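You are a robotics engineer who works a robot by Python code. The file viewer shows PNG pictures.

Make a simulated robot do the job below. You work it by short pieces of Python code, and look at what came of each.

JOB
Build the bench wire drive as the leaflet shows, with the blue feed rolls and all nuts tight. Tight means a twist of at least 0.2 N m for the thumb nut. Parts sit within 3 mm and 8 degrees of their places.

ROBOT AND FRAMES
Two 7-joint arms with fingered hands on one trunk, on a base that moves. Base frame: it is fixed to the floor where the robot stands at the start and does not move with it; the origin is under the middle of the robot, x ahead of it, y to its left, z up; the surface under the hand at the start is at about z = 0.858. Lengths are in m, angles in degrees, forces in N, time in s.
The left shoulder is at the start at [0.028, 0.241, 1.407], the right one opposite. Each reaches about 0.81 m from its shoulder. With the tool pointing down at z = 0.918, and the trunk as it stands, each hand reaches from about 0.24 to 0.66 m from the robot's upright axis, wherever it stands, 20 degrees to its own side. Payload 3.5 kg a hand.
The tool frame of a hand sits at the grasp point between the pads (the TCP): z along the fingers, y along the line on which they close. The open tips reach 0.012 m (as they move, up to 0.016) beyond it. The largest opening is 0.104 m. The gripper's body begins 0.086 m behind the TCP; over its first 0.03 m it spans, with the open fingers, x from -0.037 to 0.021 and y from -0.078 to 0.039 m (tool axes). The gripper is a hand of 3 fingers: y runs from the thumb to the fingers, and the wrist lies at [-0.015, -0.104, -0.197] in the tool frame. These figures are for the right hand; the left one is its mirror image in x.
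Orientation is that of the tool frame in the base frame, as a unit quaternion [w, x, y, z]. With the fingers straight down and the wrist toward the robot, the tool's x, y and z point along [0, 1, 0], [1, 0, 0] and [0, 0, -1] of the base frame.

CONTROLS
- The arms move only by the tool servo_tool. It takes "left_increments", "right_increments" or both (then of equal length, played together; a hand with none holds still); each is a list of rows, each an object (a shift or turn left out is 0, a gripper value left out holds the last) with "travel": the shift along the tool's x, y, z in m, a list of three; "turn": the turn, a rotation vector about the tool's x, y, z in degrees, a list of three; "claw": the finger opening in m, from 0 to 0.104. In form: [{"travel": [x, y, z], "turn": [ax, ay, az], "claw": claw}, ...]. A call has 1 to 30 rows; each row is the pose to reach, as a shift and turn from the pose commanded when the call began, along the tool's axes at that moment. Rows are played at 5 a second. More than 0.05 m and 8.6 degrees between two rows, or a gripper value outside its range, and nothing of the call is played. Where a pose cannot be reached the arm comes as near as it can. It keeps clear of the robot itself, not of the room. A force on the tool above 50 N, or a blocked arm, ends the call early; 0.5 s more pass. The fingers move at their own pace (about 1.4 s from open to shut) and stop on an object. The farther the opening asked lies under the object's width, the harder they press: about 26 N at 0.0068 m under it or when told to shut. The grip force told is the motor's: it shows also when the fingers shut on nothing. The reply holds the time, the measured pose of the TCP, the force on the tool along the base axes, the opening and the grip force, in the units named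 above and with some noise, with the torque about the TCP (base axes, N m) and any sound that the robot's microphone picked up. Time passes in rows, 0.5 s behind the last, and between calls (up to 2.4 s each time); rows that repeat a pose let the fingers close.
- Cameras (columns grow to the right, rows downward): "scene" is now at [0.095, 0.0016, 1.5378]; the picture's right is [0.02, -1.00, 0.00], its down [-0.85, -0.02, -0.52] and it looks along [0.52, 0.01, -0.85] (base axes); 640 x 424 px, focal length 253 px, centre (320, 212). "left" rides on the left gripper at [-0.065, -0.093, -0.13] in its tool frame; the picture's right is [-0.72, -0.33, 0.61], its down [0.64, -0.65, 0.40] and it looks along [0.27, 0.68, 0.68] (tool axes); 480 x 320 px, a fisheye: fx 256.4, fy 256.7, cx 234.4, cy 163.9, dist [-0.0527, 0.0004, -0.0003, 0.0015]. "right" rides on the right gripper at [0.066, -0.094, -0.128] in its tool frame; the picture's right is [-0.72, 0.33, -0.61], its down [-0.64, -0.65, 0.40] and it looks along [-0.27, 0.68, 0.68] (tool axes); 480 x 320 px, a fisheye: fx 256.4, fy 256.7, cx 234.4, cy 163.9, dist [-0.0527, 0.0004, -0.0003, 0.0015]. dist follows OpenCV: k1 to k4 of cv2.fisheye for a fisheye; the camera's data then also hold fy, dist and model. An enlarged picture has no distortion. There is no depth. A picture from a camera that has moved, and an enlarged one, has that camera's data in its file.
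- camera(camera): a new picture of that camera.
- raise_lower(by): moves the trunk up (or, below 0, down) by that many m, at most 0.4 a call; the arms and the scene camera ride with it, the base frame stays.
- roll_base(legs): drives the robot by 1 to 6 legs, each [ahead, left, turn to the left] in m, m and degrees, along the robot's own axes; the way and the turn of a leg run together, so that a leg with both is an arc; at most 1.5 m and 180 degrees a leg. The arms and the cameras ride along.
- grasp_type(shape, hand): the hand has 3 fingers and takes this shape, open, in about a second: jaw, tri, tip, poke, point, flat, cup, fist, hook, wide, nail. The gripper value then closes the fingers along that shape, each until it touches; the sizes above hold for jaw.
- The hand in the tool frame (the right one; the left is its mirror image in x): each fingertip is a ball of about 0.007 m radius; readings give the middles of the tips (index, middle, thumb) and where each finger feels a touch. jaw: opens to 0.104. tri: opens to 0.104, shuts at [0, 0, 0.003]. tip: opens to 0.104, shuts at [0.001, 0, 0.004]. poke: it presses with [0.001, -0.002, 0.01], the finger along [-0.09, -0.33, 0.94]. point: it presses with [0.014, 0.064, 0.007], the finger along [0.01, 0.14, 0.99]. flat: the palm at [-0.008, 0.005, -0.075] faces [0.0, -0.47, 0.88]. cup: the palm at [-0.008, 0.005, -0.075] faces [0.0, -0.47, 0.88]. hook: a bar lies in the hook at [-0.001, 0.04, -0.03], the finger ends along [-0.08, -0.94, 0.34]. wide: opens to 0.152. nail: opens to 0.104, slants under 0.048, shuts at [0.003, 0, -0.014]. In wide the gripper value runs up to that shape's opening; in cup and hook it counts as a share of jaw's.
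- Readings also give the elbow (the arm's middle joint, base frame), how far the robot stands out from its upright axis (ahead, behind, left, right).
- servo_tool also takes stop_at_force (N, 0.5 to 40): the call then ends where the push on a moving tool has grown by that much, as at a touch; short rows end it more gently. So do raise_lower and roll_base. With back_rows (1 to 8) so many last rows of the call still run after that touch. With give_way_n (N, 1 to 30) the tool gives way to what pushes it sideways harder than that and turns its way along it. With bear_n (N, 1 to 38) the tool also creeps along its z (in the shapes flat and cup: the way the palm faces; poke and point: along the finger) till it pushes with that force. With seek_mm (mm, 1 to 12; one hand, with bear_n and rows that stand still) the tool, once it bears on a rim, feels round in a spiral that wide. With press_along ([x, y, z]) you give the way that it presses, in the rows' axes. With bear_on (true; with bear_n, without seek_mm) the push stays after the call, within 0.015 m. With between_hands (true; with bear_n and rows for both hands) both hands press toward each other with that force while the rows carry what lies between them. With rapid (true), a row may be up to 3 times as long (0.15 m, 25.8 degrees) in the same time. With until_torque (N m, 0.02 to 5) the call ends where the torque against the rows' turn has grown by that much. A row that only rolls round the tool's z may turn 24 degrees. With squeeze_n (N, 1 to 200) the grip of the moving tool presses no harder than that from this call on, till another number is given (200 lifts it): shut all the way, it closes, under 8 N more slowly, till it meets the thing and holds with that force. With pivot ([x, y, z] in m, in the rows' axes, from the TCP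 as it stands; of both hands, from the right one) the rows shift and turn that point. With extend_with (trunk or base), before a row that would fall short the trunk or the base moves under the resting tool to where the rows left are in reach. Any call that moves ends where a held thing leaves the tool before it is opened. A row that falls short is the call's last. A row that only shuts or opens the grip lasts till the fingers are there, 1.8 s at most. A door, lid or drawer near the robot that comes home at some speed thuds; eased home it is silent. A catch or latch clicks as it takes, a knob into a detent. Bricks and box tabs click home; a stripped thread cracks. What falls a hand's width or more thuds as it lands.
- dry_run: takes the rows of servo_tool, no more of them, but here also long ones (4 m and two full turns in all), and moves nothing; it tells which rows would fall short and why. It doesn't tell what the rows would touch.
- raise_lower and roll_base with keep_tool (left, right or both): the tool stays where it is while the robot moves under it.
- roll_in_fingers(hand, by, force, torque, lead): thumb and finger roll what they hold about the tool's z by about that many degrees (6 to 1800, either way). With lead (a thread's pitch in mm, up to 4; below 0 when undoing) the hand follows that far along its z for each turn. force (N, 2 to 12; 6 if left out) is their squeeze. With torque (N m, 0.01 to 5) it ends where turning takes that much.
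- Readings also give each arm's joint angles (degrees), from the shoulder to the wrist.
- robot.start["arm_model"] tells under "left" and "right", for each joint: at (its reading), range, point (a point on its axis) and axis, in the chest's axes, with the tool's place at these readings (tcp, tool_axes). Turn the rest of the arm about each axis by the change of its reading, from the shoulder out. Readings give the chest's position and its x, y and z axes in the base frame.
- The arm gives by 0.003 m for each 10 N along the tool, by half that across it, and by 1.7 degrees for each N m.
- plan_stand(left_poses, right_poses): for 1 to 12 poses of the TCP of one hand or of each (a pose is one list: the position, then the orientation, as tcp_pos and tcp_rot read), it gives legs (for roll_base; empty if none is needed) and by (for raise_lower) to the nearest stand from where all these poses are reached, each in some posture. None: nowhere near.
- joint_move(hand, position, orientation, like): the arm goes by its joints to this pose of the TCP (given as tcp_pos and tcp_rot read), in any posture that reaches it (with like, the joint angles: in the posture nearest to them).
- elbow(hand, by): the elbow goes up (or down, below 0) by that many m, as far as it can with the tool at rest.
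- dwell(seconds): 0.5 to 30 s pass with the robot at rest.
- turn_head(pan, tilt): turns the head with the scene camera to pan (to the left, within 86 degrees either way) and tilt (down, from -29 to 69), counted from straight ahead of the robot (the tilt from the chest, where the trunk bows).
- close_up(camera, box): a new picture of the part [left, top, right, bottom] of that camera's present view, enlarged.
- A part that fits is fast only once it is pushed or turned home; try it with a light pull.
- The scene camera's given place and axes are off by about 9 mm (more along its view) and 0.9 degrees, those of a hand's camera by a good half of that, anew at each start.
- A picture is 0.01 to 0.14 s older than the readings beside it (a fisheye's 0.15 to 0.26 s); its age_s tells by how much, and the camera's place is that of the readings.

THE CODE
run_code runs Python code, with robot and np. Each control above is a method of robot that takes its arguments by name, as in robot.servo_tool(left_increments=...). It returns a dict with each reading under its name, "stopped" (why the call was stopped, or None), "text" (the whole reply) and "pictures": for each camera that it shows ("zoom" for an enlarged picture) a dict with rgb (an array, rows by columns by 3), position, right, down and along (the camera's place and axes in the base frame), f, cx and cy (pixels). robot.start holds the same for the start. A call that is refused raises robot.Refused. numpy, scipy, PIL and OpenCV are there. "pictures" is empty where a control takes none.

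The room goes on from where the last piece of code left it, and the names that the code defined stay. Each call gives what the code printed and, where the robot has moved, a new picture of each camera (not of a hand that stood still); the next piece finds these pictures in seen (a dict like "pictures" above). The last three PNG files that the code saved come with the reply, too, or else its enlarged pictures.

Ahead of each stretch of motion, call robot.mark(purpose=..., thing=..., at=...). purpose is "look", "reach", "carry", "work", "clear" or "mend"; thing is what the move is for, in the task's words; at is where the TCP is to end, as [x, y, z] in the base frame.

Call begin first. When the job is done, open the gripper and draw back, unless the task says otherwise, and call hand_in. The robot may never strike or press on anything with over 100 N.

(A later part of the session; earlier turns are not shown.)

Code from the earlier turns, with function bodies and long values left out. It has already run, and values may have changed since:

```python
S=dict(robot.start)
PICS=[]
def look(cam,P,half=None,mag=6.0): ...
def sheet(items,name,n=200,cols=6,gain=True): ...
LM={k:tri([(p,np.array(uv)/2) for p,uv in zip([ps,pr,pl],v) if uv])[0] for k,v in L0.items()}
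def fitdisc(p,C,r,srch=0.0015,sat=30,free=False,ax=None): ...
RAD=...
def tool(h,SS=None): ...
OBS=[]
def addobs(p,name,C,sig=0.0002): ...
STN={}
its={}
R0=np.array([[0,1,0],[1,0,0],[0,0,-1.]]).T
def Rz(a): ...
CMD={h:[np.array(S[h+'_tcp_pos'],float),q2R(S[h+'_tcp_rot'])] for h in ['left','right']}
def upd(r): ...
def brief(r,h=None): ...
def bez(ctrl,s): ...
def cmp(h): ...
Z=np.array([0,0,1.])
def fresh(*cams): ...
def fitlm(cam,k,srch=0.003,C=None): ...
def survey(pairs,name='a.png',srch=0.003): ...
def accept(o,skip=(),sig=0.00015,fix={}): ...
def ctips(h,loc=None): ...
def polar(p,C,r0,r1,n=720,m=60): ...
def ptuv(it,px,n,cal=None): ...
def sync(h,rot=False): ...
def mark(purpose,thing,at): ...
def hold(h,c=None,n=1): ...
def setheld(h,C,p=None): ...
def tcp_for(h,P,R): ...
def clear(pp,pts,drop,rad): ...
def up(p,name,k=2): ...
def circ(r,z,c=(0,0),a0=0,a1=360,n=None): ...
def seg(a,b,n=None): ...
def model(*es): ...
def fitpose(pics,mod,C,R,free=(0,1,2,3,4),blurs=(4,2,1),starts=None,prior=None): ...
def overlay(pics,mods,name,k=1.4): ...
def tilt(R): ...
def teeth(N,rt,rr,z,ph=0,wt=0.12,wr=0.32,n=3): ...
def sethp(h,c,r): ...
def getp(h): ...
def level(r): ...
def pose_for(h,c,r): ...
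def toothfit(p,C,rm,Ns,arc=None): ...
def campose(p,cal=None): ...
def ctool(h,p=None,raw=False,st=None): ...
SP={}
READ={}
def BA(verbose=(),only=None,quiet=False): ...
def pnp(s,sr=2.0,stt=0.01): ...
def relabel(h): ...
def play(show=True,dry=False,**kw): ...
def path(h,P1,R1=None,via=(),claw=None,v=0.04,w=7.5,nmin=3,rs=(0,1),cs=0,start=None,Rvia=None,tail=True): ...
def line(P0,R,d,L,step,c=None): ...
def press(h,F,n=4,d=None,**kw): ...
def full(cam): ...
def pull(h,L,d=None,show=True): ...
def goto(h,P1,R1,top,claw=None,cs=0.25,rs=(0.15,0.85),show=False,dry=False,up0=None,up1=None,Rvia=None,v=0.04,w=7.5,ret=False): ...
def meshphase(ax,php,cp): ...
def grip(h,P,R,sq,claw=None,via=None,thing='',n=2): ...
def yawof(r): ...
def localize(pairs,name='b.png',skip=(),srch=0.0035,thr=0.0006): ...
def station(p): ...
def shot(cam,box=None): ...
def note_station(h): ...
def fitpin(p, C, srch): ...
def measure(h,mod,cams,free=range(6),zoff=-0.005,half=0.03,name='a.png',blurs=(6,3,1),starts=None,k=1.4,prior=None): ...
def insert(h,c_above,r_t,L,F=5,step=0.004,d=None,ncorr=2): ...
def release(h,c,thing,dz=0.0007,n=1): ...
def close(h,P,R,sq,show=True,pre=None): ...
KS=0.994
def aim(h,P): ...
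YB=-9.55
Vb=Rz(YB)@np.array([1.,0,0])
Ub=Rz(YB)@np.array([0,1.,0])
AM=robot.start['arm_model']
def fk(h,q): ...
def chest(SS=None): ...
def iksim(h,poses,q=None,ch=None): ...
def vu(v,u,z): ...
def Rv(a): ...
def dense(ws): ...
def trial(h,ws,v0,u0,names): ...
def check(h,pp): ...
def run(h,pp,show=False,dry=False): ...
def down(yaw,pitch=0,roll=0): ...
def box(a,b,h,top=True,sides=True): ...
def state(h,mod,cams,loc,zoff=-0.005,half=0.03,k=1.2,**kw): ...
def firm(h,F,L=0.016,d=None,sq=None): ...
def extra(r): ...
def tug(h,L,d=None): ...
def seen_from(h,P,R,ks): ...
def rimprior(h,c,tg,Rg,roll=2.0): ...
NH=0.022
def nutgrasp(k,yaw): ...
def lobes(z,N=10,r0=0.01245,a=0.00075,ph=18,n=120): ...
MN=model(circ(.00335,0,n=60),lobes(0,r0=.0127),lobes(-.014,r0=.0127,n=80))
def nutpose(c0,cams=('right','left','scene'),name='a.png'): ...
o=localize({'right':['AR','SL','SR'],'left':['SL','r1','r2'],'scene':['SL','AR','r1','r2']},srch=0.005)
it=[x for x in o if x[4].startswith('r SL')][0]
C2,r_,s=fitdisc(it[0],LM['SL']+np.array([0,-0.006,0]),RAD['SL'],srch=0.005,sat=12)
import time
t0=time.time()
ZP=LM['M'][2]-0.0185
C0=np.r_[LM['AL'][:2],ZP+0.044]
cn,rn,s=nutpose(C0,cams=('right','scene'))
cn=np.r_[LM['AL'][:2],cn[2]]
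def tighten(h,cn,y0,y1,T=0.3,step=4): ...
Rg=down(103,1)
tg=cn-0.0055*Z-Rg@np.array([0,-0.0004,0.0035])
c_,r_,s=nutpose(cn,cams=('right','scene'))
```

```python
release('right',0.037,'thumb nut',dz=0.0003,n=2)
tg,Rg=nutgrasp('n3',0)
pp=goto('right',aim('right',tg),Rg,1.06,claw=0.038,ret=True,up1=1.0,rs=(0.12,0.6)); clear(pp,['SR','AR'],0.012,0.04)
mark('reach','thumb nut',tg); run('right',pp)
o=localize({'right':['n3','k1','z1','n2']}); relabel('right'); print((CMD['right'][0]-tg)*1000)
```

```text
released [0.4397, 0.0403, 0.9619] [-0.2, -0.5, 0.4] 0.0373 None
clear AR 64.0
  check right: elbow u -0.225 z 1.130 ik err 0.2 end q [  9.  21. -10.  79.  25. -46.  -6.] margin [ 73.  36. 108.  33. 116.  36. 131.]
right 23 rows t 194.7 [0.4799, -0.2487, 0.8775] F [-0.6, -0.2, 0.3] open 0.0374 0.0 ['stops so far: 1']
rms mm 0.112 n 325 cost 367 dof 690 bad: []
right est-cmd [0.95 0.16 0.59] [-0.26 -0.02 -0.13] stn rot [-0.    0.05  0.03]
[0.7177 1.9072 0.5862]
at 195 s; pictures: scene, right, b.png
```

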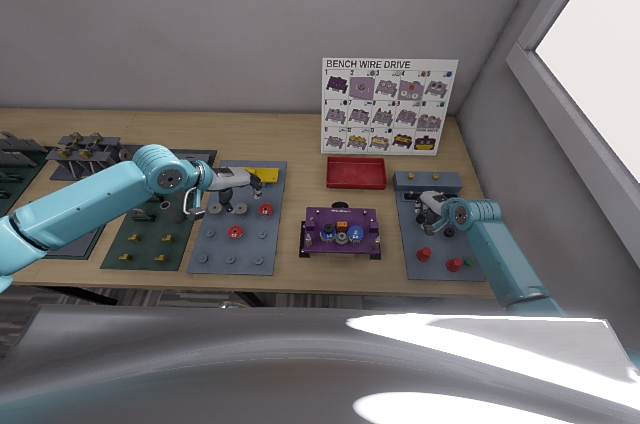

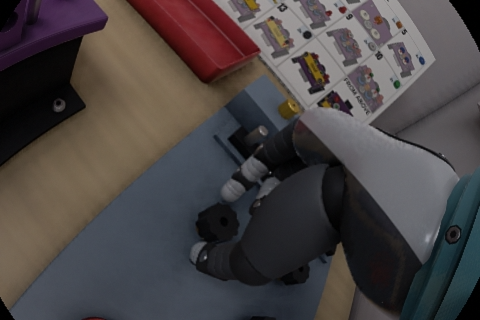

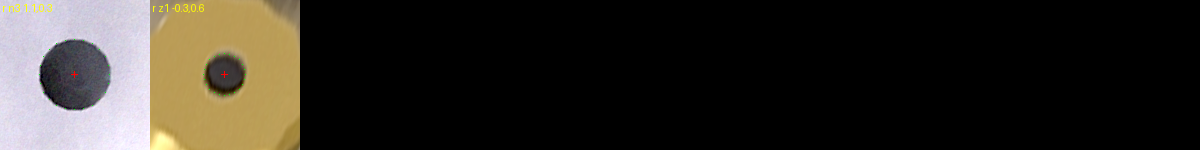

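```python
def aim(h,P):
    P0=CMD[h][0]; k=KS if h=='left' else 1.0; return P0+(np.asarray(P)-P0)*np.array([k,k,1])
def picknut(k,tg,Rg):
    close('right',tg,Rg,6); full('right'); t,R=ctool('right')
    c0=t+R@(Rg.T@(LM[k]-tg)); p=look('right',c0-0.01*Z,0.022)
    c_,r_,s=fitpose([p],MN,c0,Rz(0),free=[0,1,5],blurs=(6,3,1),starts=[[0,0,a] for a in(0,9,18,27)]); sethp('right',c_,r_); return r_
rn=picknut('n3',tg,Rg)
P1,R1=pose_for('right',LM['AR']+(NH+0.004)*Z,Rz(60)@level(rn))
pp=goto('right',P1,R1,1.05,ret=True,rs=(0.35,0.88)); clear(pp,['SR'],0.02,0.04)
mark('carry','thumb nut',P1-0.014*Z); run('right',pp)
LOCR={'right':['SR','SL','r2','r1','w1'],'scene':['SL','r1','r2','w2']}
o=localize(LOCR); relabel('right')
cn,rn=measure('right',MN,['right','scene'],zoff=-0.01,half=0.022)
print('off',((cn-NH*rn[:,2]-LM['AR'])*1000).round(2))
```

```text
grip 0.023 6.2 F [-0.3, -0.1, -0.1] tips [[-0.0003, 0.0166, 0.0052], [-0.0086, -0.0033, -0.0532], [-0.0001, -0.0189, 0.0029]] touch [[0.0013, 0.0113, 0.0034], None, [-0.0014, -0.0127, 0.0031]] None
in hand [-0.54  0.03 -2.5 ] tilt (np.float64(0.97), np.float64(0.19))
  check right: elbow u -0.238 z 1.131 ik err 0.1 end q [ 17.  23. -33. 101.  50. -70. -36.] margin [ 74.  43. 114.  25. 114.  36. 136.]
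right 18 rows t 200.5 [0.4269, -0.0314, 0.9793] F [-0.3, 0.3, -0.8] open 0.023 5.8 ['stops so far: 1']
rms mm 0.111 n 334 cost 379 dof 711 bad: []
right est-cmd [-0.86 -0.03  1.9 ] [ 0.05 -0.16 -0.07] stn rot [0.03 0.01 0.01]
part [ 0.427  -0.0315  0.9832] moved in hand [-1.18 -0.39  1.65] tilt [ 0.15 -0.02] yaw 55.56 score 6.23
in hand [ 0.28 -0.87 -4.16] tilt (np.float64(1.15), np.float64(-0.06))
off [-2.1  -0.42  7.55]
at 201 s; pictures: scene, right, b.png, a.png
```

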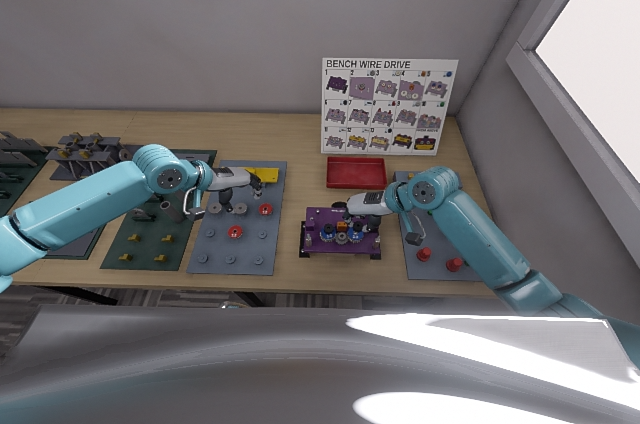

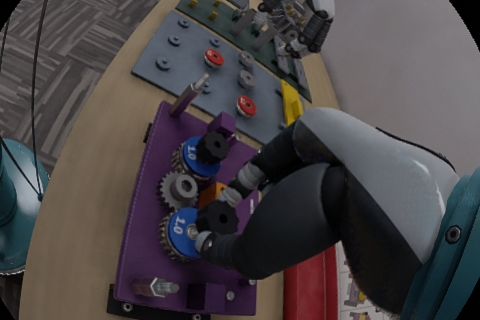

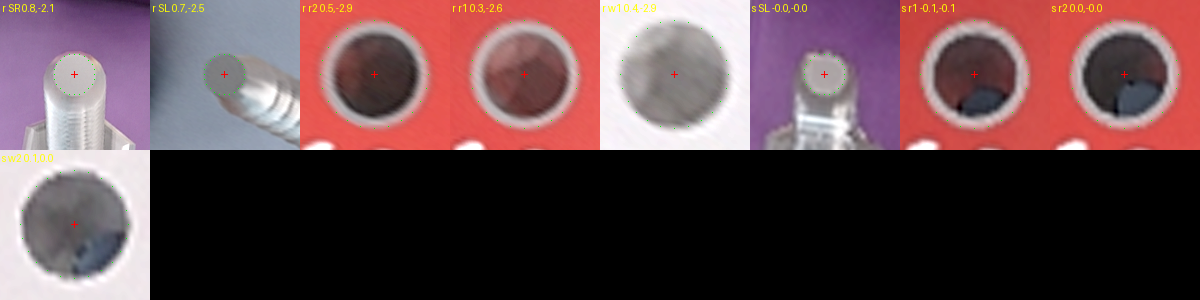

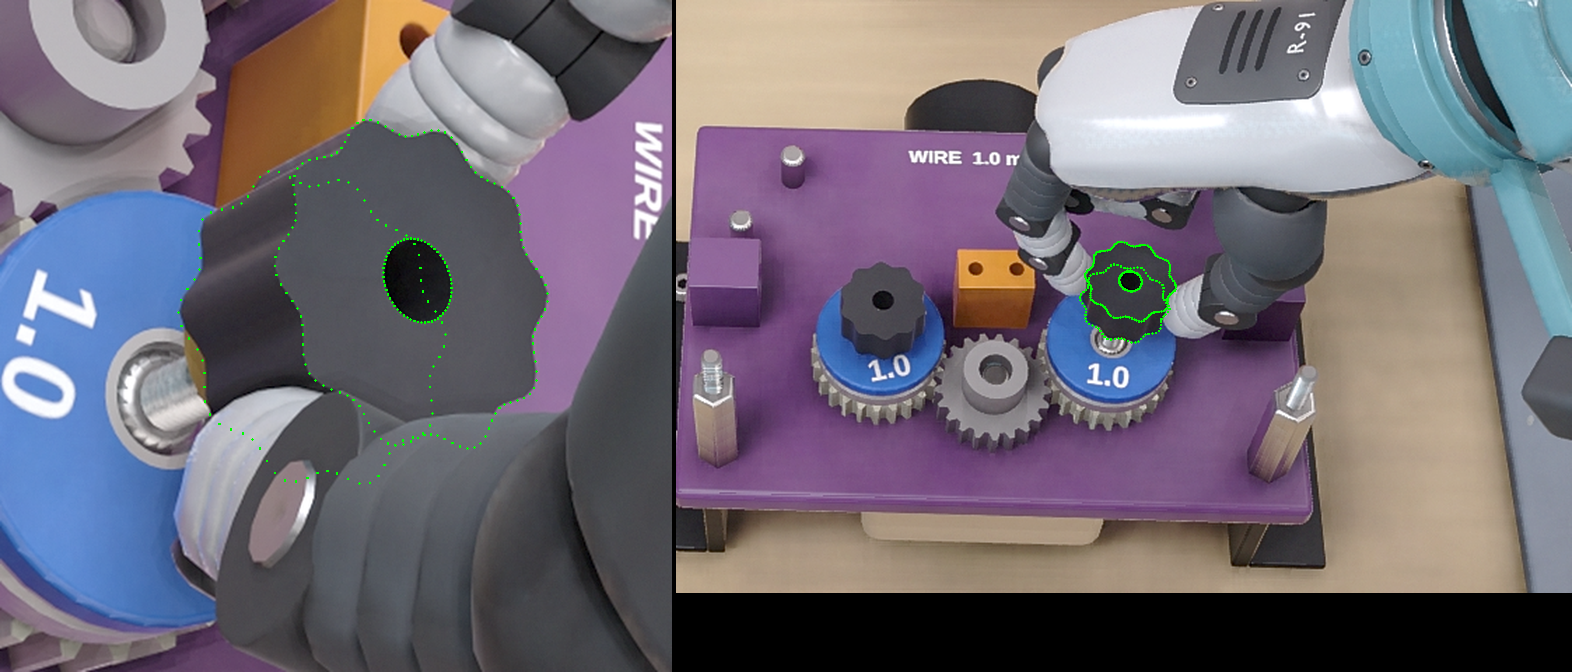

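```python
insert('right',LM['AR']+(NH+0.001)*Z,level(rn),0.015,F=3,step=0.003)
cn,rn=state('right',MN,['right','scene'],LOCR,zoff=-0.012,half=0.02,blurs=(4,2,1),k=1.0)
off=(cn-NH*rn[:,2]-LM['AR'])*1000; print('off',off.round(2))
if off[2]<-8:
    mark('work','thumb nut',CMD['right'][0]-0.003*Z)
    r=upd(robot.roll_in_fingers(hand='right',by=420,lead=1.0,torque=0.05)); brief(r,'right')
    CMD['right']=list(tool('right')); localize(LOCR,srch=0.004)
    C0=np.r_[LM['AR'][:2],ZP+0.044]
    cn,rn,s=nutpose(C0+0.0015*Z,cams=('right','scene')); print((cn-C0)*1000,yawof(rn),s)
    t,R=ctool('right'); print('nut in tool',R.T@(cn-t)*1000, yawof(R@R0.T))
```

```text
t 202.5 tcp [0.4283, -0.0294, 0.9651] F [0.3, 0.3, 2.0] T [-0.02, -0.02, -0.01] part [ 0.4296 -0.0315  0.9656] | stopped in row 7 (right hand): the force on the tool changed by as much as was asked; the commanded pose now lies on the row's line, as far along as the tool got of 7 []
rms mm 0.110 n 343 cost 401 dof 732 bad: []
right est-cmd [ 0.94 -1.23 -2.4 ] [ 0.06  0.04 -0.07] stn rot [0.06 0.1  0.02]
part [ 0.4291 -0.031   0.9663] moved in hand [ 0.54  0.36 -0.53] tilt [0.29 0.08] yaw 56.10 score 5.79
in hand [-0.01 -0.3  -3.62] tilt (np.float64(1.3), np.float64(-0.11))
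off [-0.09  0.05 -9.34]
   clock: 224.9
   right_tcp_pos: [0.4292, -0.0306, 0.9631]
   right_tcp_rot: [0.001, 0.256, 0.967, 0.008]
   right_force: [-0.8, -0.4, -0.9]
   right_wrist_torque: [-0.02, 0.02, 0.02]
   right_opening: 0.026
   right_finger_force: 0.1
   right_shape: tip
   right_fingertips: [[0.0085, 0.0206, 0.0041], [-0.0089, -0.0032, -0.0513], [-0.0088, -0.0203, 0.0026]]
   right_joint angles: [16.4, 22.5, -33.2, 99.0, 49.9, -68.0, -38.0]
   stops so far: 1
   fingers rolled: 420.0
   strokes: 11
rms mm 0.113 n 352 cost 418 dof 753 bad: []
right est-cmd [-0.21 -0.77 -1.31] [ 0.13 -0.13  0.22] stn rot [-0.01 -0.07 -0.07]
[ 0.2913 -0.1684  1.1644] 9.358025491154637 5.3023072932534285
nut in tool [-0.2262  0.367  -2.7374] 60.5658014005141
at 225 s; pictures: scene, right, b.png, a.png
```

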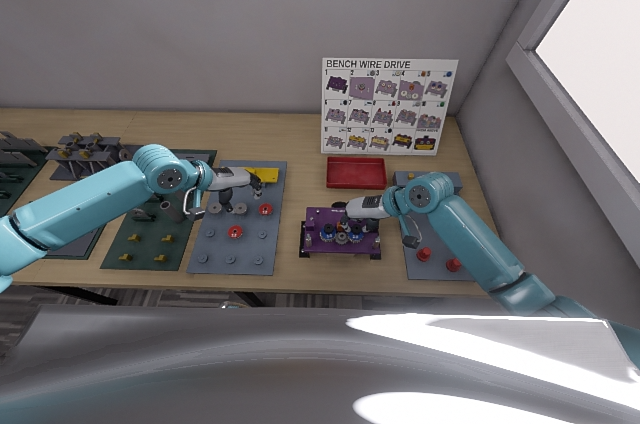

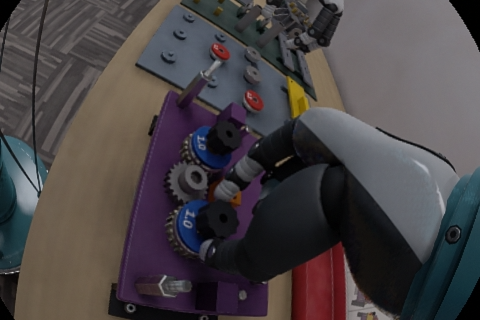

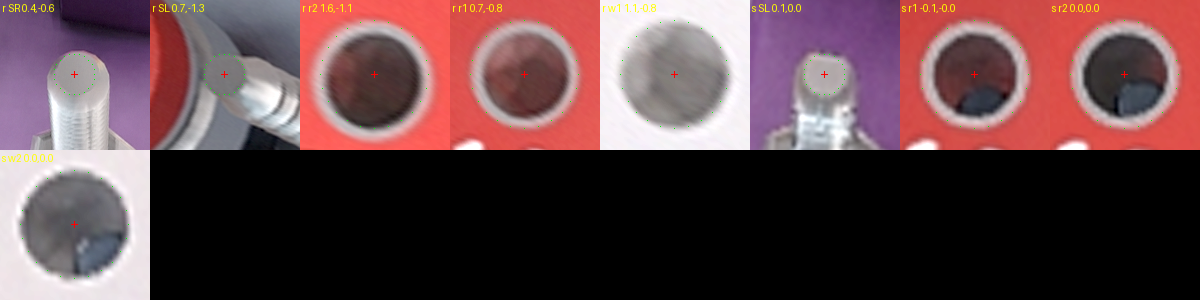

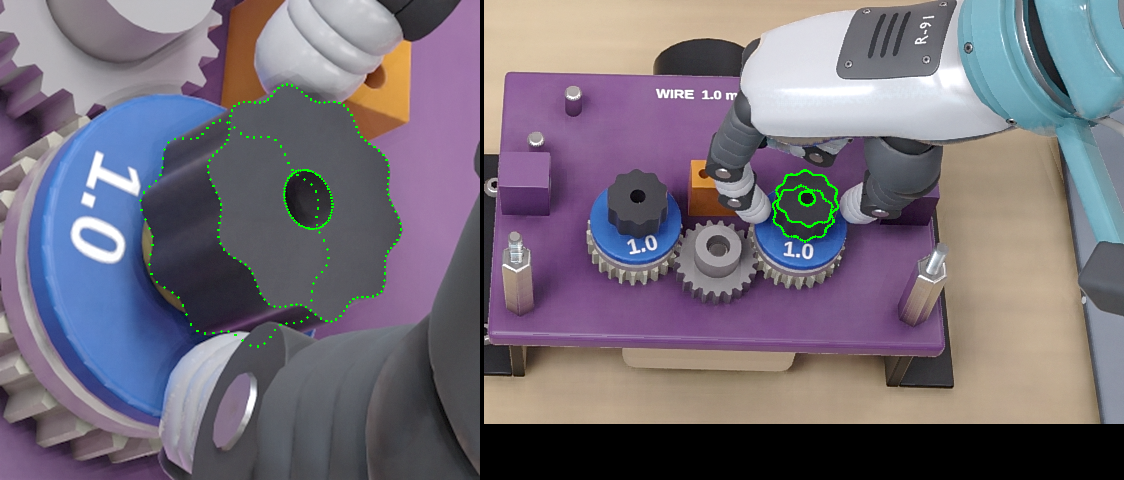

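```python
r=upd(robot.roll_in_fingers(hand='right',by=600,lead=1.0,torque=0.05)); brief(r,'right')
CMD['right']=list(tool('right')); localize(LOCR,srch=0.004)
cn,rn,s=nutpose(C0+0.0005*Z,cams=('right','scene')); print((cn-C0)*1000,yawof(rn),s)
t,R=ctool('right'); print('nut in tool',R.T@(cn-t)*1000, yawof(R@R0.T))
```

```text
clock: 230.3
   right_tcp_pos: [0.4291, -0.0305, 0.9627]
   right_tcp_rot: [0.001, 0.255, 0.967, 0.009]
   right_force: [0.5, -0.6, 0.1]
   right_mean force: [-0.97, -1.95, 0.15]
   right_wrist_torque: [0.0, -0.02, 0.02]
   right_opening: 0.029
   right_finger_force: 0.1
   right_shape: tip
   right_fingertips: [[0.0001, 0.0233, 0.0039], [-0.0089, -0.0032, -0.0513], [-0.0002, -0.0224, 0.0031]]
   right_joint angles: [16.4, 22.5, -33.2, 98.9, 49.9, -68.0, -38.1]
   stops so far: 1
   fingers rolled: 42.0
   strokes: 1
   stopped: the twist at the wrist rose to the torque asked for
rms mm 0.116 n 361 cost 431 dof 771 bad: [('right', 686, 'r2', np.float64(0.52))]
right est-cmd [-0.13 -0.81 -1.46] [ 0.06 -0.06  0.13] stn rot [ 0.01 -0.08 -0.05]
[ 0.3394 -0.1918  0.87  ] 18.96249358217517 5.335698333797659
nut in tool [-0.3205  0.3316 -3.002 ] 60.58299028261562
at 230 s; pictures: scene, right, b.png, a.png
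```

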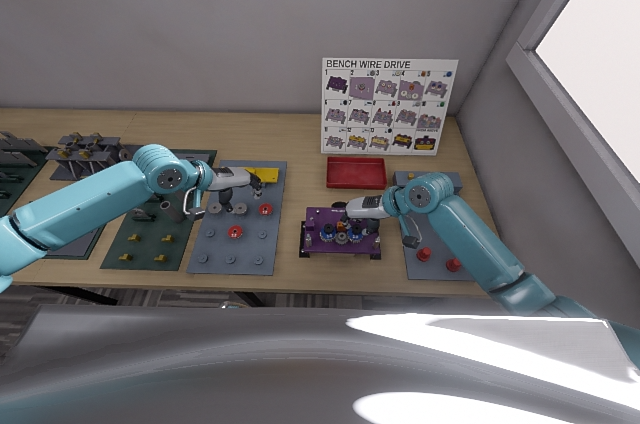

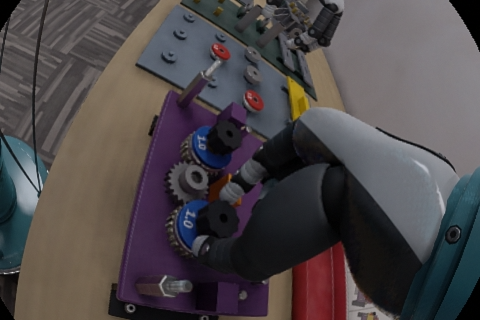

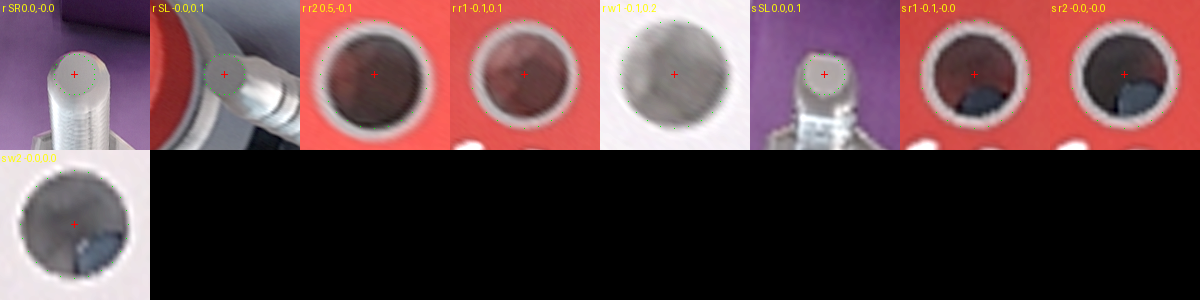

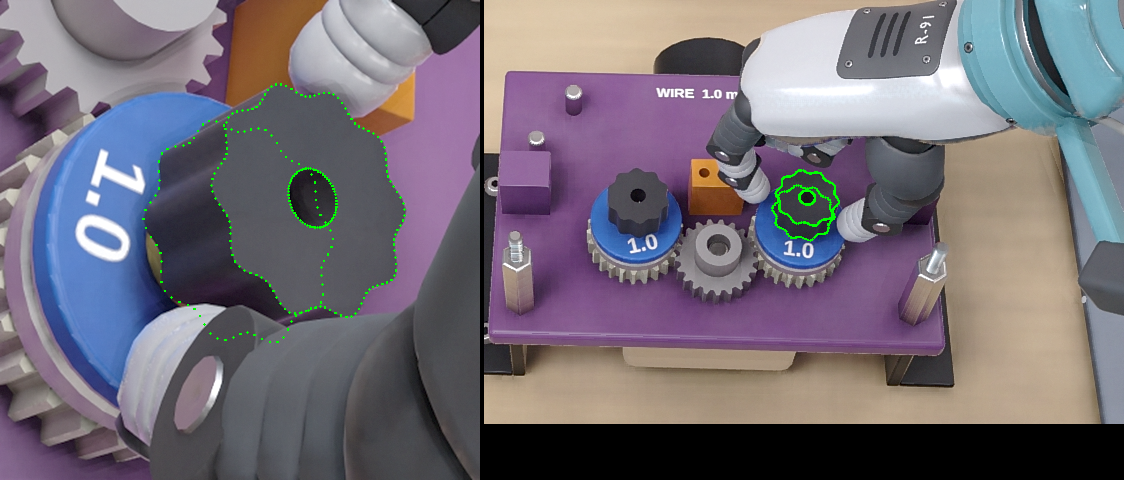

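```python
r=upd(robot.roll_in_fingers(hand='right',by=480,lead=1.0,torque=0.1)); brief(r,'right')
CMD['right']=list(tool('right')); localize(LOCR,srch=0.004)
cn,rn,s=nutpose(C0+0.0005*Z,cams=('right','scene')); print((cn-C0)*1000,yawof(rn),s)
t,R=ctool('right'); print('nut in tool',R.T@(cn-t)*1000, yawof(R@R0.T))
```

```text
clock: 268.6
   right_tcp_pos: [0.4301, -0.0283, 0.9595]
   right_tcp_rot: [-0.003, 0.48, 0.877, 0.01]
   right_force: [0.1, 0.5, 0.6]
   right_mean force: [0.05, 0.27, 0.13]
   right_wrist_torque: [0.01, -0.01, -0.06]
   right_opening: 0.0273
   right_finger_force: 0.1
   right_shape: tip
   right_fingertips: [[-0.0007, 0.0216, 0.0039], [-0.0093, -0.0032, -0.0479], [0.0002, -0.0227, 0.0028]]
   right_joint angles: [6.5, 16.9, -29.0, 107.2, 24.7, -65.6, -9.7]
   stops so far: 1
   fingers rolled: 415.0
   strokes: 12
   stopped: the twist at the wrist rose to the torque asked for
rms mm 0.115 n 370 cost 440 dof 792 bad: [('right', 686, 'r2', np.float64(0.52))]
right est-cmd [-0.43 -0.94 -0.69] [ 0.11 -0.12  0.14] stn rot [ 0.    0.02 -0.06]
[ 0.2213  0.1043 -0.226 ] 43.72902187971471 5.333941339296965
nut in tool [-1.148  -1.174  -4.3815] 32.750106143250015
at 269 s; pictures: scene, right, b.png, a.png
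```

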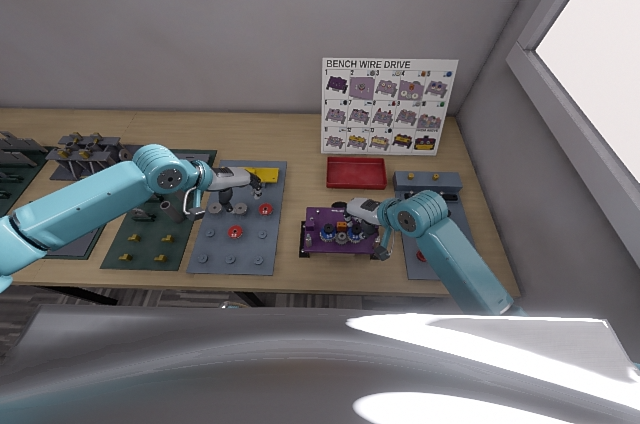

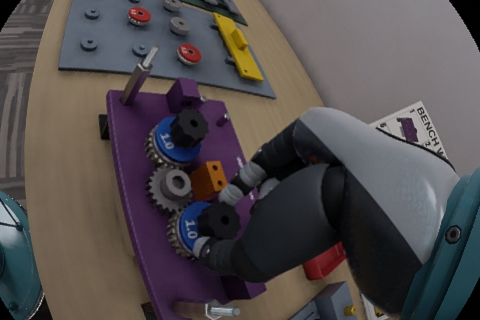

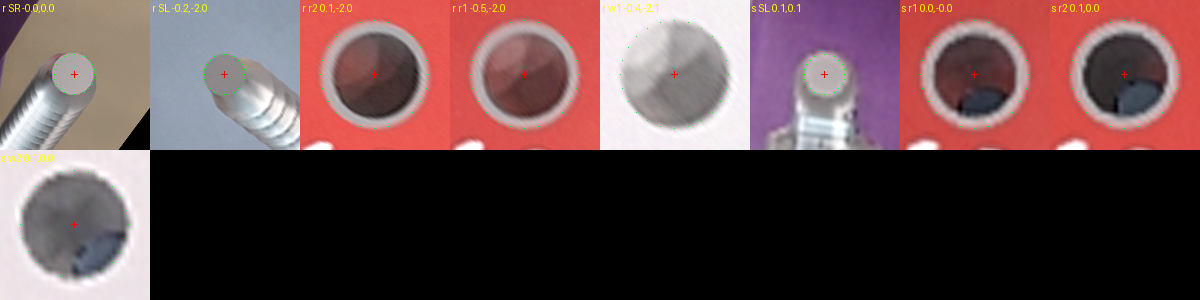

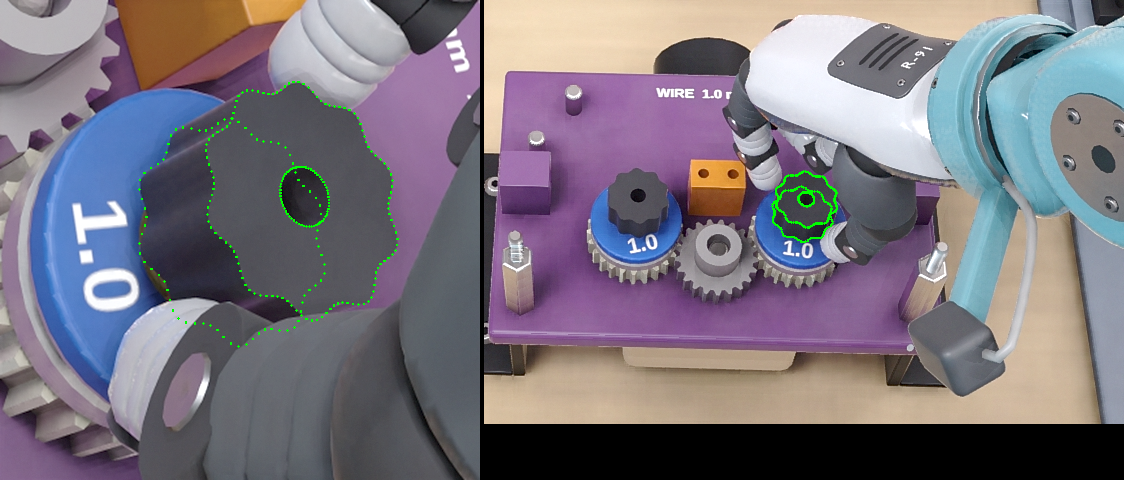

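```python
relabel('right'); cn=np.r_[LM['AR'][:2],cn[2]]
Rg=down(33,1); tg=cn-0.006*Z-Rg@np.array([0,-0.0004,0.0035])
close('right',tg,Rg,18)
r=tighten('right',cn,33,-39,T=0.3); print(S['right_finger_force'])
fresh('right','scene')
c_,r_,s=nutpose(cn,cams=('scene',)); print((c_-C0)*1000,yawof(r_),s)
```

```text
grip 0.0214 18.2 F [1.9, -1.4, 0.2] tips [[-0.0001, 0.0173, 0.0036], [-0.0098, -0.0045, -0.0528], [0.0002, -0.0183, 0.003]] touch [[0.0025, 0.0137, 0.004], None, [0.0009, -0.0132, 0.003]] None
  check right: elbow u -0.181 z 1.106 ik err 0.0 end q [ -5. -17. -23. 103. -46. -76.  48.] margin [ 61.   6. 118.  33. 118.  39. 124.]
turned to -4.9 F [0.2, -0.7, -1.5] T [-0.02, 0.01, 0.26] tips [[0.0, 0.0159, 0.0042], [-0.0079, -0.0018, -0.0591], [-0.0024, -0.0185, 0.0019]] stopped in row 11 (right hand): the torque grew by the amount asked; the commanded pose is now the measured one []
18.0
[-1.1502  0.3795  0.3204] -7.076273336319584 1.4448954086246608
at 273 s; pictures: scene, right, a.png
```

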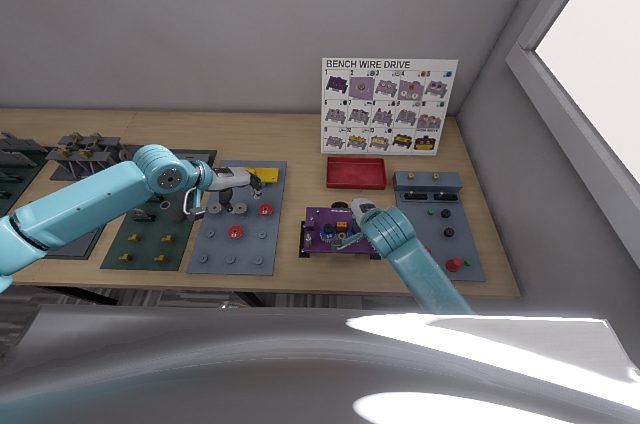

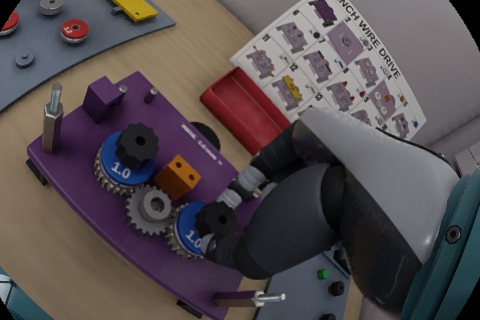

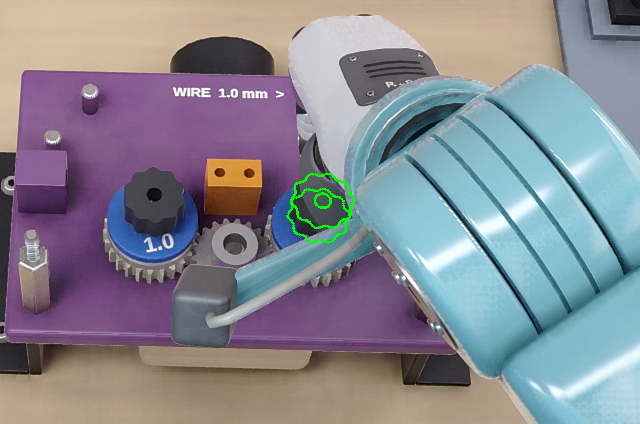

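```python
full('scene'); pa=look('scene',(LM['ap1']+LM['ah2'])/2-0.005*Z); up(pa,'a.png',2)
for k in['ap1','ah1','ap2','ah2']: print(k,LM[k],round(LM[k]@Vb,4),round(LM[k]@Ub,4))
axb=(-Ub,-Vb)
sheet([(pa,LM['ah1']+0.028*Ub,[.0043],0.05,'arm1 top plane',axb),(PICS[0] if 0 else its['right'][9][0],LM['ah1']+0.028*Ub,[.0043],0.05,'',axb)],'b.png',n=700,cols=2)
O=(LM['AL']+LM['AR'])/2
def bvu(v,u,z): return np.r_[O[:2],0]+v*Vb+u*Ub+z*Z
for k in['PL','PR','RL','RR','SL','SR','M','GL']: print(k,(np.array([(LM[k]-O)@Vb,(LM[k]-O)@Ub,LM[k][2]-ZP])*1000).round(2))
def simseq(h,ws):
    q=None; st=tuple(CMD[h]); out=[]
    for nm,sg in zip([w[0] for w in ws],dense([st]+[w[1:] for w in ws])):
        o_=iksim(h,sg,q); q=o_[-1][0]; rg=np.array(AM[h]['range']); Q=np.array([x[0] for x in o_])
        print(f"{nm}: elbow {min(x[1]@Ub for x in o_):.3f} err {max(x[3] for x in o_)*1000:.0f} margin",np.minimum(Q-rg[:,0],rg[:,1]-Q).min(0).round(0),'q',q.round(0))
for y1,y2 in[(80,-100),(60,-70)]:
    simseq('right',[('up',bvu(.05,-.1,1.03),down(30)),('ap1',LM['ap1'],down(y1)),('armR',bvu(.0415,-.036,.945),down(y1)),('up',bvu(.1,-.15,1.03),down(0)),('ap2',LM['ap2'],down(y2)),('up',bvu(.1,-.15,1.03),down(y2+90)),('armL',bvu(.0415,.036,.945),down(y2+180))])
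```

```text
ap1 [ 0.5663 -0.2446  0.8921] 0.599 -0.1472
ah1 [ 0.5581 -0.2898  0.8731] 0.5985 -0.1932
ap2 [ 0.5499 -0.3384  0.8921] 0.5984 -0.2424
ah2 [ 0.5423 -0.3834  0.8731] 0.5984 -0.2882
PL [41.7  82.34 19.91]
PR [ 41.21 -81.92  19.91]
RL [69.2  66.27 15.81]
RR [ 68.9  -65.84  15.81]
SL [-31.44  86.09  66.64]
SR [-31.48 -86.09  66.62]
M [-12.09  -0.05  18.54]
GL [20.63  6.52 11.89]
up: elbow -0.251 err 0 margin [ 73.  40. 114.  31. 126.  42. 150.] q [ 20.  30. -30. 109.  38. -71.  -3.]
ap1: elbow -0.260 err 30 margin [ 90.  38. 109.  13.  82.  47.  60.] q [  54.   16.  -38.   15.   82.  -65. -112.]
armR: elbow -0.211 err 13 margin [102.  37.  97.  13.  79.  45.  62.] q [ 36.  23. -50.  75.  72. -65. -62.]
up: elbow -0.261 err 0 margin [ 89.  50.  99.  39.  96.  42. 121.] q [ 23.  30. -31. 105.  22. -73.  26.]
ap2: elbow -0.240 err 12 margin [ 87.  28. 118.  14. 140.  36.  66.] q [ 51.   5. -15.  16. -24. -67. 106.]
up: elbow -0.226 err 0 margin [ 86.  29. 119.  33. 141.  34.  78.] q [ 21.  25. -28. 105.  12. -79.  33.]
armL: elbow -0.235 err 0 margin [ 87.  37.  93.  39.  97.  41. 116.] q [ 39.  14. -54.  71.  67. -63. -56.]
up: elbow -0.251 err 0 margin [ 73.  40. 114.  31. 126.  42. 150.] q [ 20.  30. -30. 109.  38. -71.  -3.]
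ap1: elbow -0.258 err 16 margin [ 89.  40. 114.  15.  83.  50.  75.] q [ 51.  17. -33.  17.  81. -58. -97.]
armR: elbow -0.224 err 0 margin [ 94.  40. 103.  22.  84.  54.  82.] q [ 28.  24. -44.  86.  57. -60. -38.]
up: elbow -0.241 err 0 margin [ 86.  49. 107.  39. 114.  40. 148.] q [ 21.  26. -26. 105.  20. -75.  21.]
ap2: elbow -0.225 err 0 margin [ 85.  33. 123.  39. 143.  41.  96.] q [ 38.  10. -14.  41. -21. -62.  76.]
up: elbow -0.261 err 0 margin [ 86.  35. 119.  44. 125.  47. 107.] q [ 24.  32. -28. 100.  39. -68.   1.]
armL: elbow -0.259 err 0 margin [92. 27. 94. 46. 89. 35. 80.] q [ 47.   4. -53.  48.  75. -80. -92.]
at 273 s; pictures: a.png, b.png
```

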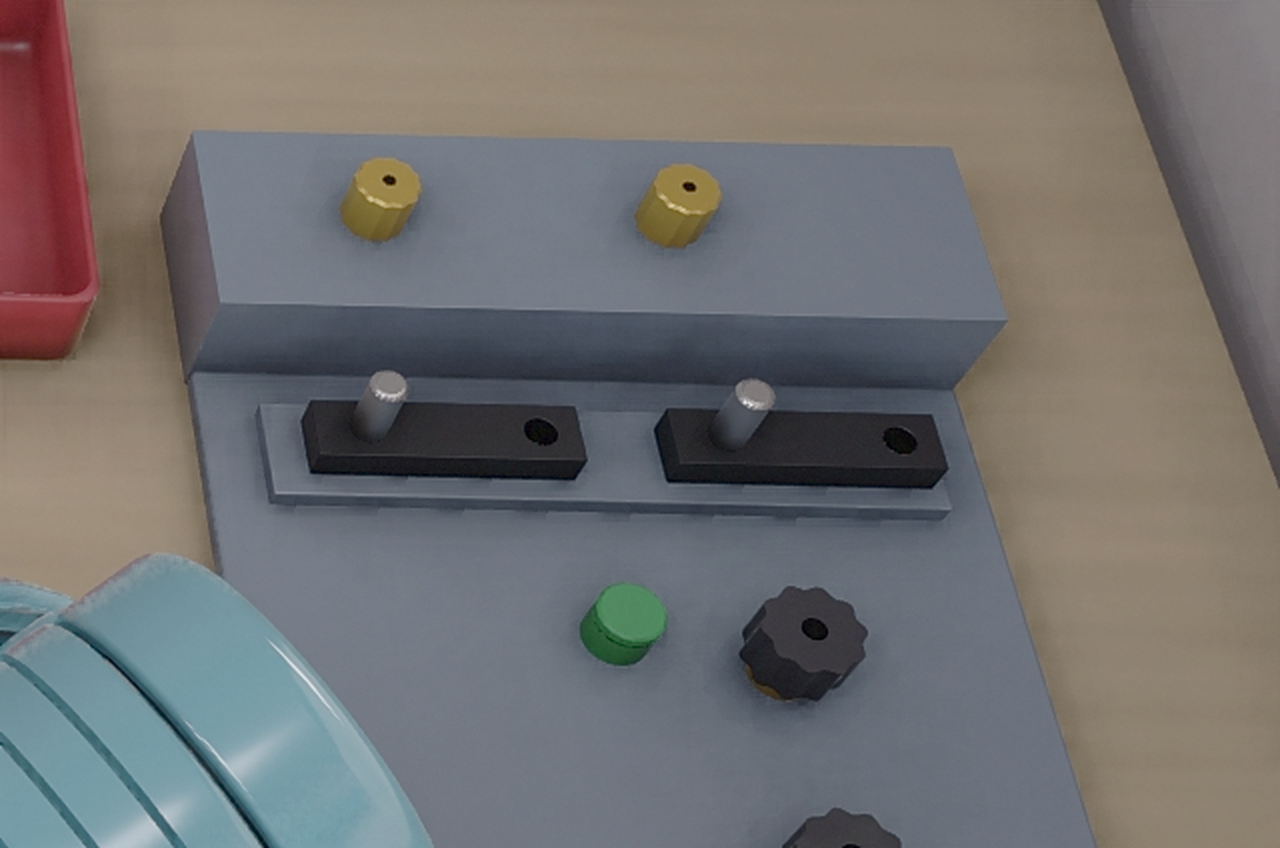

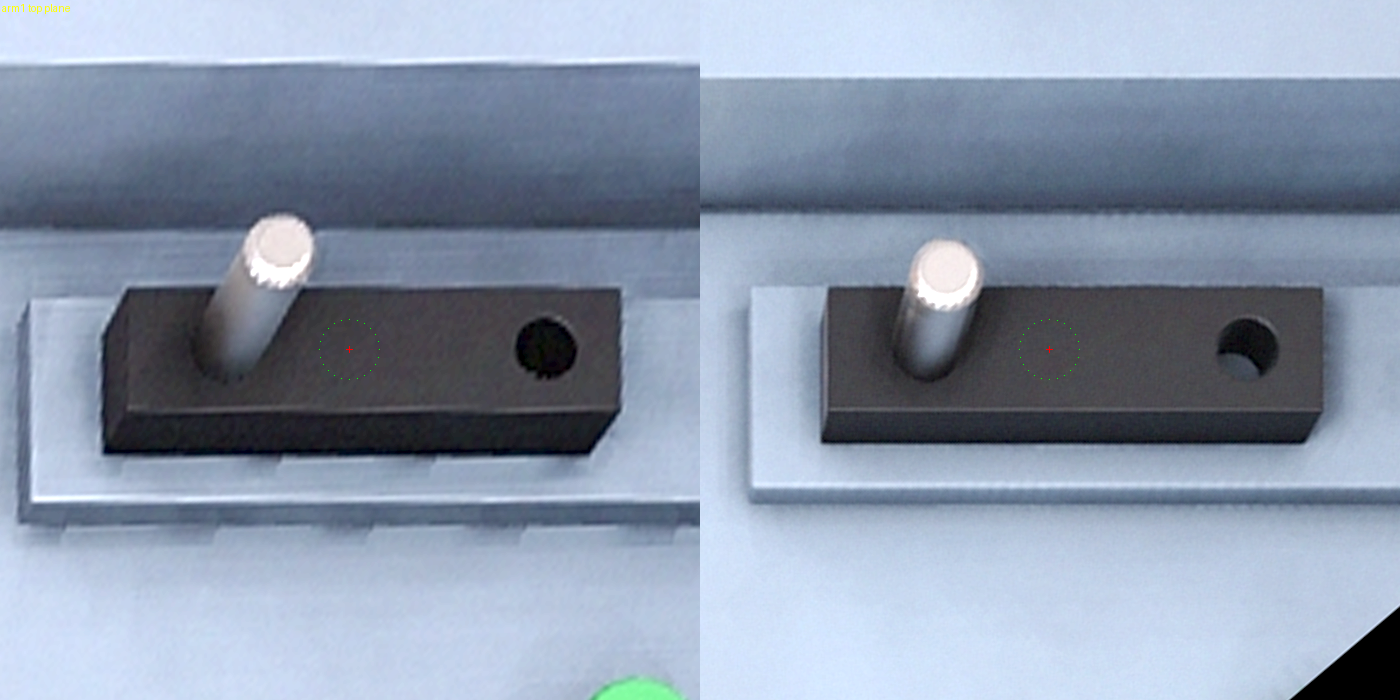

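```python
def simseq(h,ws,dz=0,dv=0,q=None,st=None):
    st=st or tuple(CMD[h]); tc,Rc=chest(); ch=(tc+dz*Z+dv*Vb,Rc)
    for nm,sg in zip([w[0] for w in ws],dense([st]+[w[1:] for w in ws])):
        o_=iksim(h,sg,q,ch); q=o_[-1][0]; rg=np.array(AM[h]['range']); Q=np.array([x[0] for x in o_])
        print(f"{nm}: elbow u {min(x[1]@Ub for x in o_):.3f} z {min(x[1][2] for x in o_):.2f} err {max(x[3] for x in o_)*1000:.0f} margin",np.minimum(Q-rg[:,0],rg[:,1]-Q).min(0).round(0),'q',q.round(0))
for dz in(-0.09,):
    simseq('right',[('up',bvu(.05,-.1,1.03),down(30)),('ap1',LM['ap1'],down(72)),('armR',bvu(.0415,-.036,.945),down(72)),('up',bvu(.1,-.15,1.03),down(0)),('ap2',LM['ap2'],down(-90)),('up',bvu(.1,-.15,1.03),down(0)),('armL',bvu(.0415,.036,.945),down(90)),
      ('up',bvu(.0,-.12,1.03),down(0)),('k1',LM['k1'],down(0)),('up',bvu(.0,-.12,1.03),down(0)),('RL',bvu(.069,.066,.95),down(20)),('up',bvu(.0,-.12,1.03),down(0)),('k2',LM['k2'],down(0)),('up',bvu(.0,-.12,1.03),down(20)),('RR',bvu(.069,-.066,.95),down(50)),('c2',LM['c2'],down(0)),('up',bvu(.0,-.12,1.03),down(30)),('capR',bvu(.0415,-.036,.95),down(80)),('z1',LM['z1'],down(YB)),('z2',LM['z2'],down(YB))],dz)
    simseq('left',[('w1',LM['w1'],down(-55)),('up',bvu(.05,.1,1.04),down(-70)),('rolR',bvu(.0415,-.036,.94),down(-100)),('w2',LM['w2'],down(-50)),('rolL',bvu(.0415,.036,.94),down(-100)),('guard',LM['gh1']+0.086*Ub+0.02*Vb+0.01*Z,down(YB)),('up',bvu(0,0.1,1.04),down(YB)),('guardP',bvu(-.012,0,1.01),down(YB))],dz)
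```

```text
up: elbow u -0.224 z 1.04 err 0 margin [ 79.  38. 118.  19. 124.  24. 152.] q [ 25.  24. -20. 118.  40. -91.  -3.]
ap1: elbow u -0.243 z 1.08 err 4 margin [ 92.  40. 122.  14.  95.  30.  71.] q [  60.   17.  -25.   16.   69.  -77. -101.]
armR: elbow u -0.215 z 1.08 err 0 margin [ 96.  42. 116.  44.  95.  32.  88.] q [ 30.  19. -31.  94.  58. -83. -46.]
up: elbow u -0.216 z 1.07 err 0 margin [ 90.  42. 119.  31. 110.  21. 135.] q [ 26.  19. -16. 113.  20. -94.  15.]
ap2: elbow u -0.199 z 1.06 err 0 margin [ 90.  29. 131.  33. 136.  22.  90.] q [ 41.   6.  -6.  52. -28. -86.  82.]
up: elbow u -0.201 z 1.06 err 0 margin [ 90.  30. 131.  31. 139.  21. 101.] q [ 26.  19. -16. 113.  19. -94.  14.]
armL: elbow u -0.204 z 1.07 err 0 margin [ 91.  32. 109.  32. 102.  25. 113.] q [ 39.   9. -38.  80.  62. -87. -59.]
up: elbow u -0.207 z 1.04 err 0 margin [ 79.  36. 112.   9. 106.  12. 125.] q [  13.   19.  -19.  135.   13. -103.   21.]
k1: elbow u -0.268 z 1.04 err 0 margin [ 52.  46. 132.  10. 141.  22. 153.] q [-14.  31.  -4. 122.  23. -64.  10.]
up: elbow u -0.257 z 1.04 err 0 margin [ 57.  42. 128.   9. 144.  12. 150.] q [  13.   19.  -19.  135.   14. -103.   22.]
RL: elbow u -0.183 z 1.04 err 0 margin [ 82.  24. 108.  15. 153.  16. 152.] q [ 26.   1. -39.  97.   9. -79.  14.]
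up: elbow u -0.203 z 1.04 err 0 margin [ 79.  28. 110.   9. 150.  12. 150.] q [  13.   19.  -19.  135.   14. -103.   22.]
k2: elbow u -0.298 z 1.04 err 0 margin [ 42.  47. 133.   8. 127.  19. 152.] q [-24.  37.  11. 120.  37. -57.   0.]
up: elbow u -0.298 z 1.07 err 0 margin [ 46.  52. 129.  11. 128.  22. 161.] q [ 16.  29. -18. 132.  34. -93.  11.]
RR: elbow u -0.245 z 1.07 err 0 margin [ 85.  46. 118.  22. 114.  29. 146.] q [ 28.  23. -29.  98.  50. -76. -26.]
c2: elbow u -0.312 z 1.07 err 0 margin [ 43.  51. 121.  31. 115.  41. 149.] q [-23.  40.  11. 109.  46. -51.  -8.]
up: elbow u -0.315 z 1.08 err 0 margin [ 45.  57. 128.  14. 120.  26. 167.] q [ 18.  34. -19. 129.  44. -89.   4.]
capR: elbow u -0.266 z 1.08 err 0 margin [ 86.  45. 110.  21.  97.  30. 120.] q [ 35.  22. -37.  90.  67. -83. -52.]
z1: elbow u -0.227 z 1.09 err 0 margin [ 98.  40. 113.  55. 101.  36. 126.] q [ 40.  17. -20.  59.  20. -57.   9.]
z2: elbow u -0.224 z 1.12 err 0 margin [107.  43. 129.  50. 134.  60. 169.] q [ 42.  23. -17.  52.  30. -53.  -3.]
w1: elbow u 0.567 z 1.15 err 0 margin [104.  68.  93.  40.  91.  62. 144.] q [ 38.  45. -54.  80.  73. -44. -28.]
up: elbow u 0.503 z 1.15 err 0 margin [105.  54.  89.  37.  95.  45. 152.] q [ 54.  31. -58. 107.  60. -70.   2.]
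rolR: elbow u 0.369 z 1.15 err 0 margin [116.  28.  79.  43.  93.  47. 134.] q [ 54.   5. -68.  71.  71. -61. -38.]
w2: elbow u 0.408 z 1.13 err 0 margin [102.  35.  80.  55.  81.  55. 136.] q [ 36.  51. -50.  75.  83. -43. -36.]
rolL: elbow u 0.432 z 1.14 err 0 margin [103.  40.  81.  55.  83.  52. 131.] q [ 52.  17. -66.  81.  75. -63. -41.]
guard: elbow u 0.453 z 1.14 err 0 margin [113.  44.  82.  46.  92.  55. 138.] q [ 52.  21. -51.  48.  34. -45.  24.]
up: elbow u 0.433 z 1.10 err 0 margin [106.  40.  88.  19. 135.   4. 107.] q [  42.   17.  -59.  125.   12. -111.   65.]
guardP: elbow u 0.347 z 1.10 err 0 margin [108.  24.  78.  26. 156.   4. 102.] q [  42.    1.  -69.  109.    4. -109.   70.]
at 273 s; pictures: none, as the robot has not moved
```

```python
release('right',0.036,'thumb nut',dz=0.0003,n=2)
YA=66; P=LM['ap1']+0.112*Z
pp=goto('right',P,down(YA,3),1.035,claw=0.022,ret=True,up1=1.02,rs=(0.2,0.88),cs=0.35)
mark('reach','black arm',LM['ap1']); run('right',pp)
r=upd(robot.raise_lower(by=-0.08,keep_tool='left')); print(r['text'])
for h in['left','right']: CMD[h]=list(tool(h))
o=localize({'right':['ap1','ah1','z1','n4','c1','SR'],'left':['SL','r1','r2'],'scene':['SL','SR','r1','r2','n2','k1']},srch=0.004)
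relabel('right'); relabel('left')
```

```text
released [0.4286, -0.0309, 0.9622] [-0.4, -0.5, 0.2] 0.0367 None
  check right: elbow u -0.260 z 1.110 ik err 0.2 end q [ 56.  22. -28.  29.  76. -78. -90.] margin [ 69.  33. 112.  27.  88.  32.  82.]
right 17 rows t 278.5 [0.5671, -0.2444, 1.005] F [0.1, 0.7, -1.4] open 0.0214 0.0 ['stops so far: 1']
clock: 280.2
left_tcp_pos: [0.5247, 0.2444, 0.9995]
left_tcp_rot: [0.005, 0.954, 0.298, 0.0]
left_force: [0.4, 0.3, 0.9]
left_wrist_torque: [0.01, 0.02, 0.02]
left_opening: 0.0506
left_finger_force: 0.2
left_shape: jaw
left_fingertips: [[-0.0059, 0.0333, 0.0044], [0.0117, 0.0332, 0.0042], [0.001, -0.0345, 0.0031]]
left_joint angles: [39.7, 55.3, -50.0, 114.6, 61.0, -57.4, 2.4]
left_elbow: [0.3056, 0.5592, 1.1852]
right_tcp_pos: [0.5662, -0.2434, 0.9252]
right_tcp_rot: [0.005, 0.208, 0.978, 0.026]
right_force: [-0.2, 0.3, -0.4]
right_wrist_torque: [-0.01, -0.01, 0.02]
right_opening: 0.022
right_finger_force: 0.0
right_shape: tip
right_fingertips: [[-0.0008, 0.0176, 0.0043], [-0.0083, -0.0034, -0.0474], [0.0006, -0.0191, 0.0025]]
right_joint angles: [51.2, 20.5, -12.7, 39.0, 63.2, -83.4, -87.1]
right_elbow: [0.275, -0.2617, 1.159]
trunk travel left (down, up): [-0.423, 0.331]
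robot x, y, heading: [0.062, 0.12, -9.5]
stands out: [0.592, 0.24, 0.552, 0.447]
chest position: [0.0813, 0.1154, 1.33]
chest axes: [[0.9854, -0.1627, -0.0507], [0.163, 0.9866, 0.0], [0.05, -0.0083, 0.9987]]
head pan, tilt: [1.3, 58.7]
stops so far: 1
rms mm 0.120 n 383 cost 476 dof 824 bad: [('right', 686, 'r2', np.float64(0.52)), ('right', 719, 'z1', np.float64(0.7))]
drop right z1 0.7
rms mm 0.115 n 382 cost 460 dof 822 bad: [('right', 686, 'r2', np.float64(0.52))]
right est-cmd [-0.21 -0.79 -0.55] [0.14 0.01 0.08] stn rot [ 0.09 -0.06 -0.07]
left est-cmd [0.34 0.22 0.31] [0.13 0.05 0.11] stn rot [0.01 0.06 0.01]
at 280 s; pictures: scene, right, b.png
```

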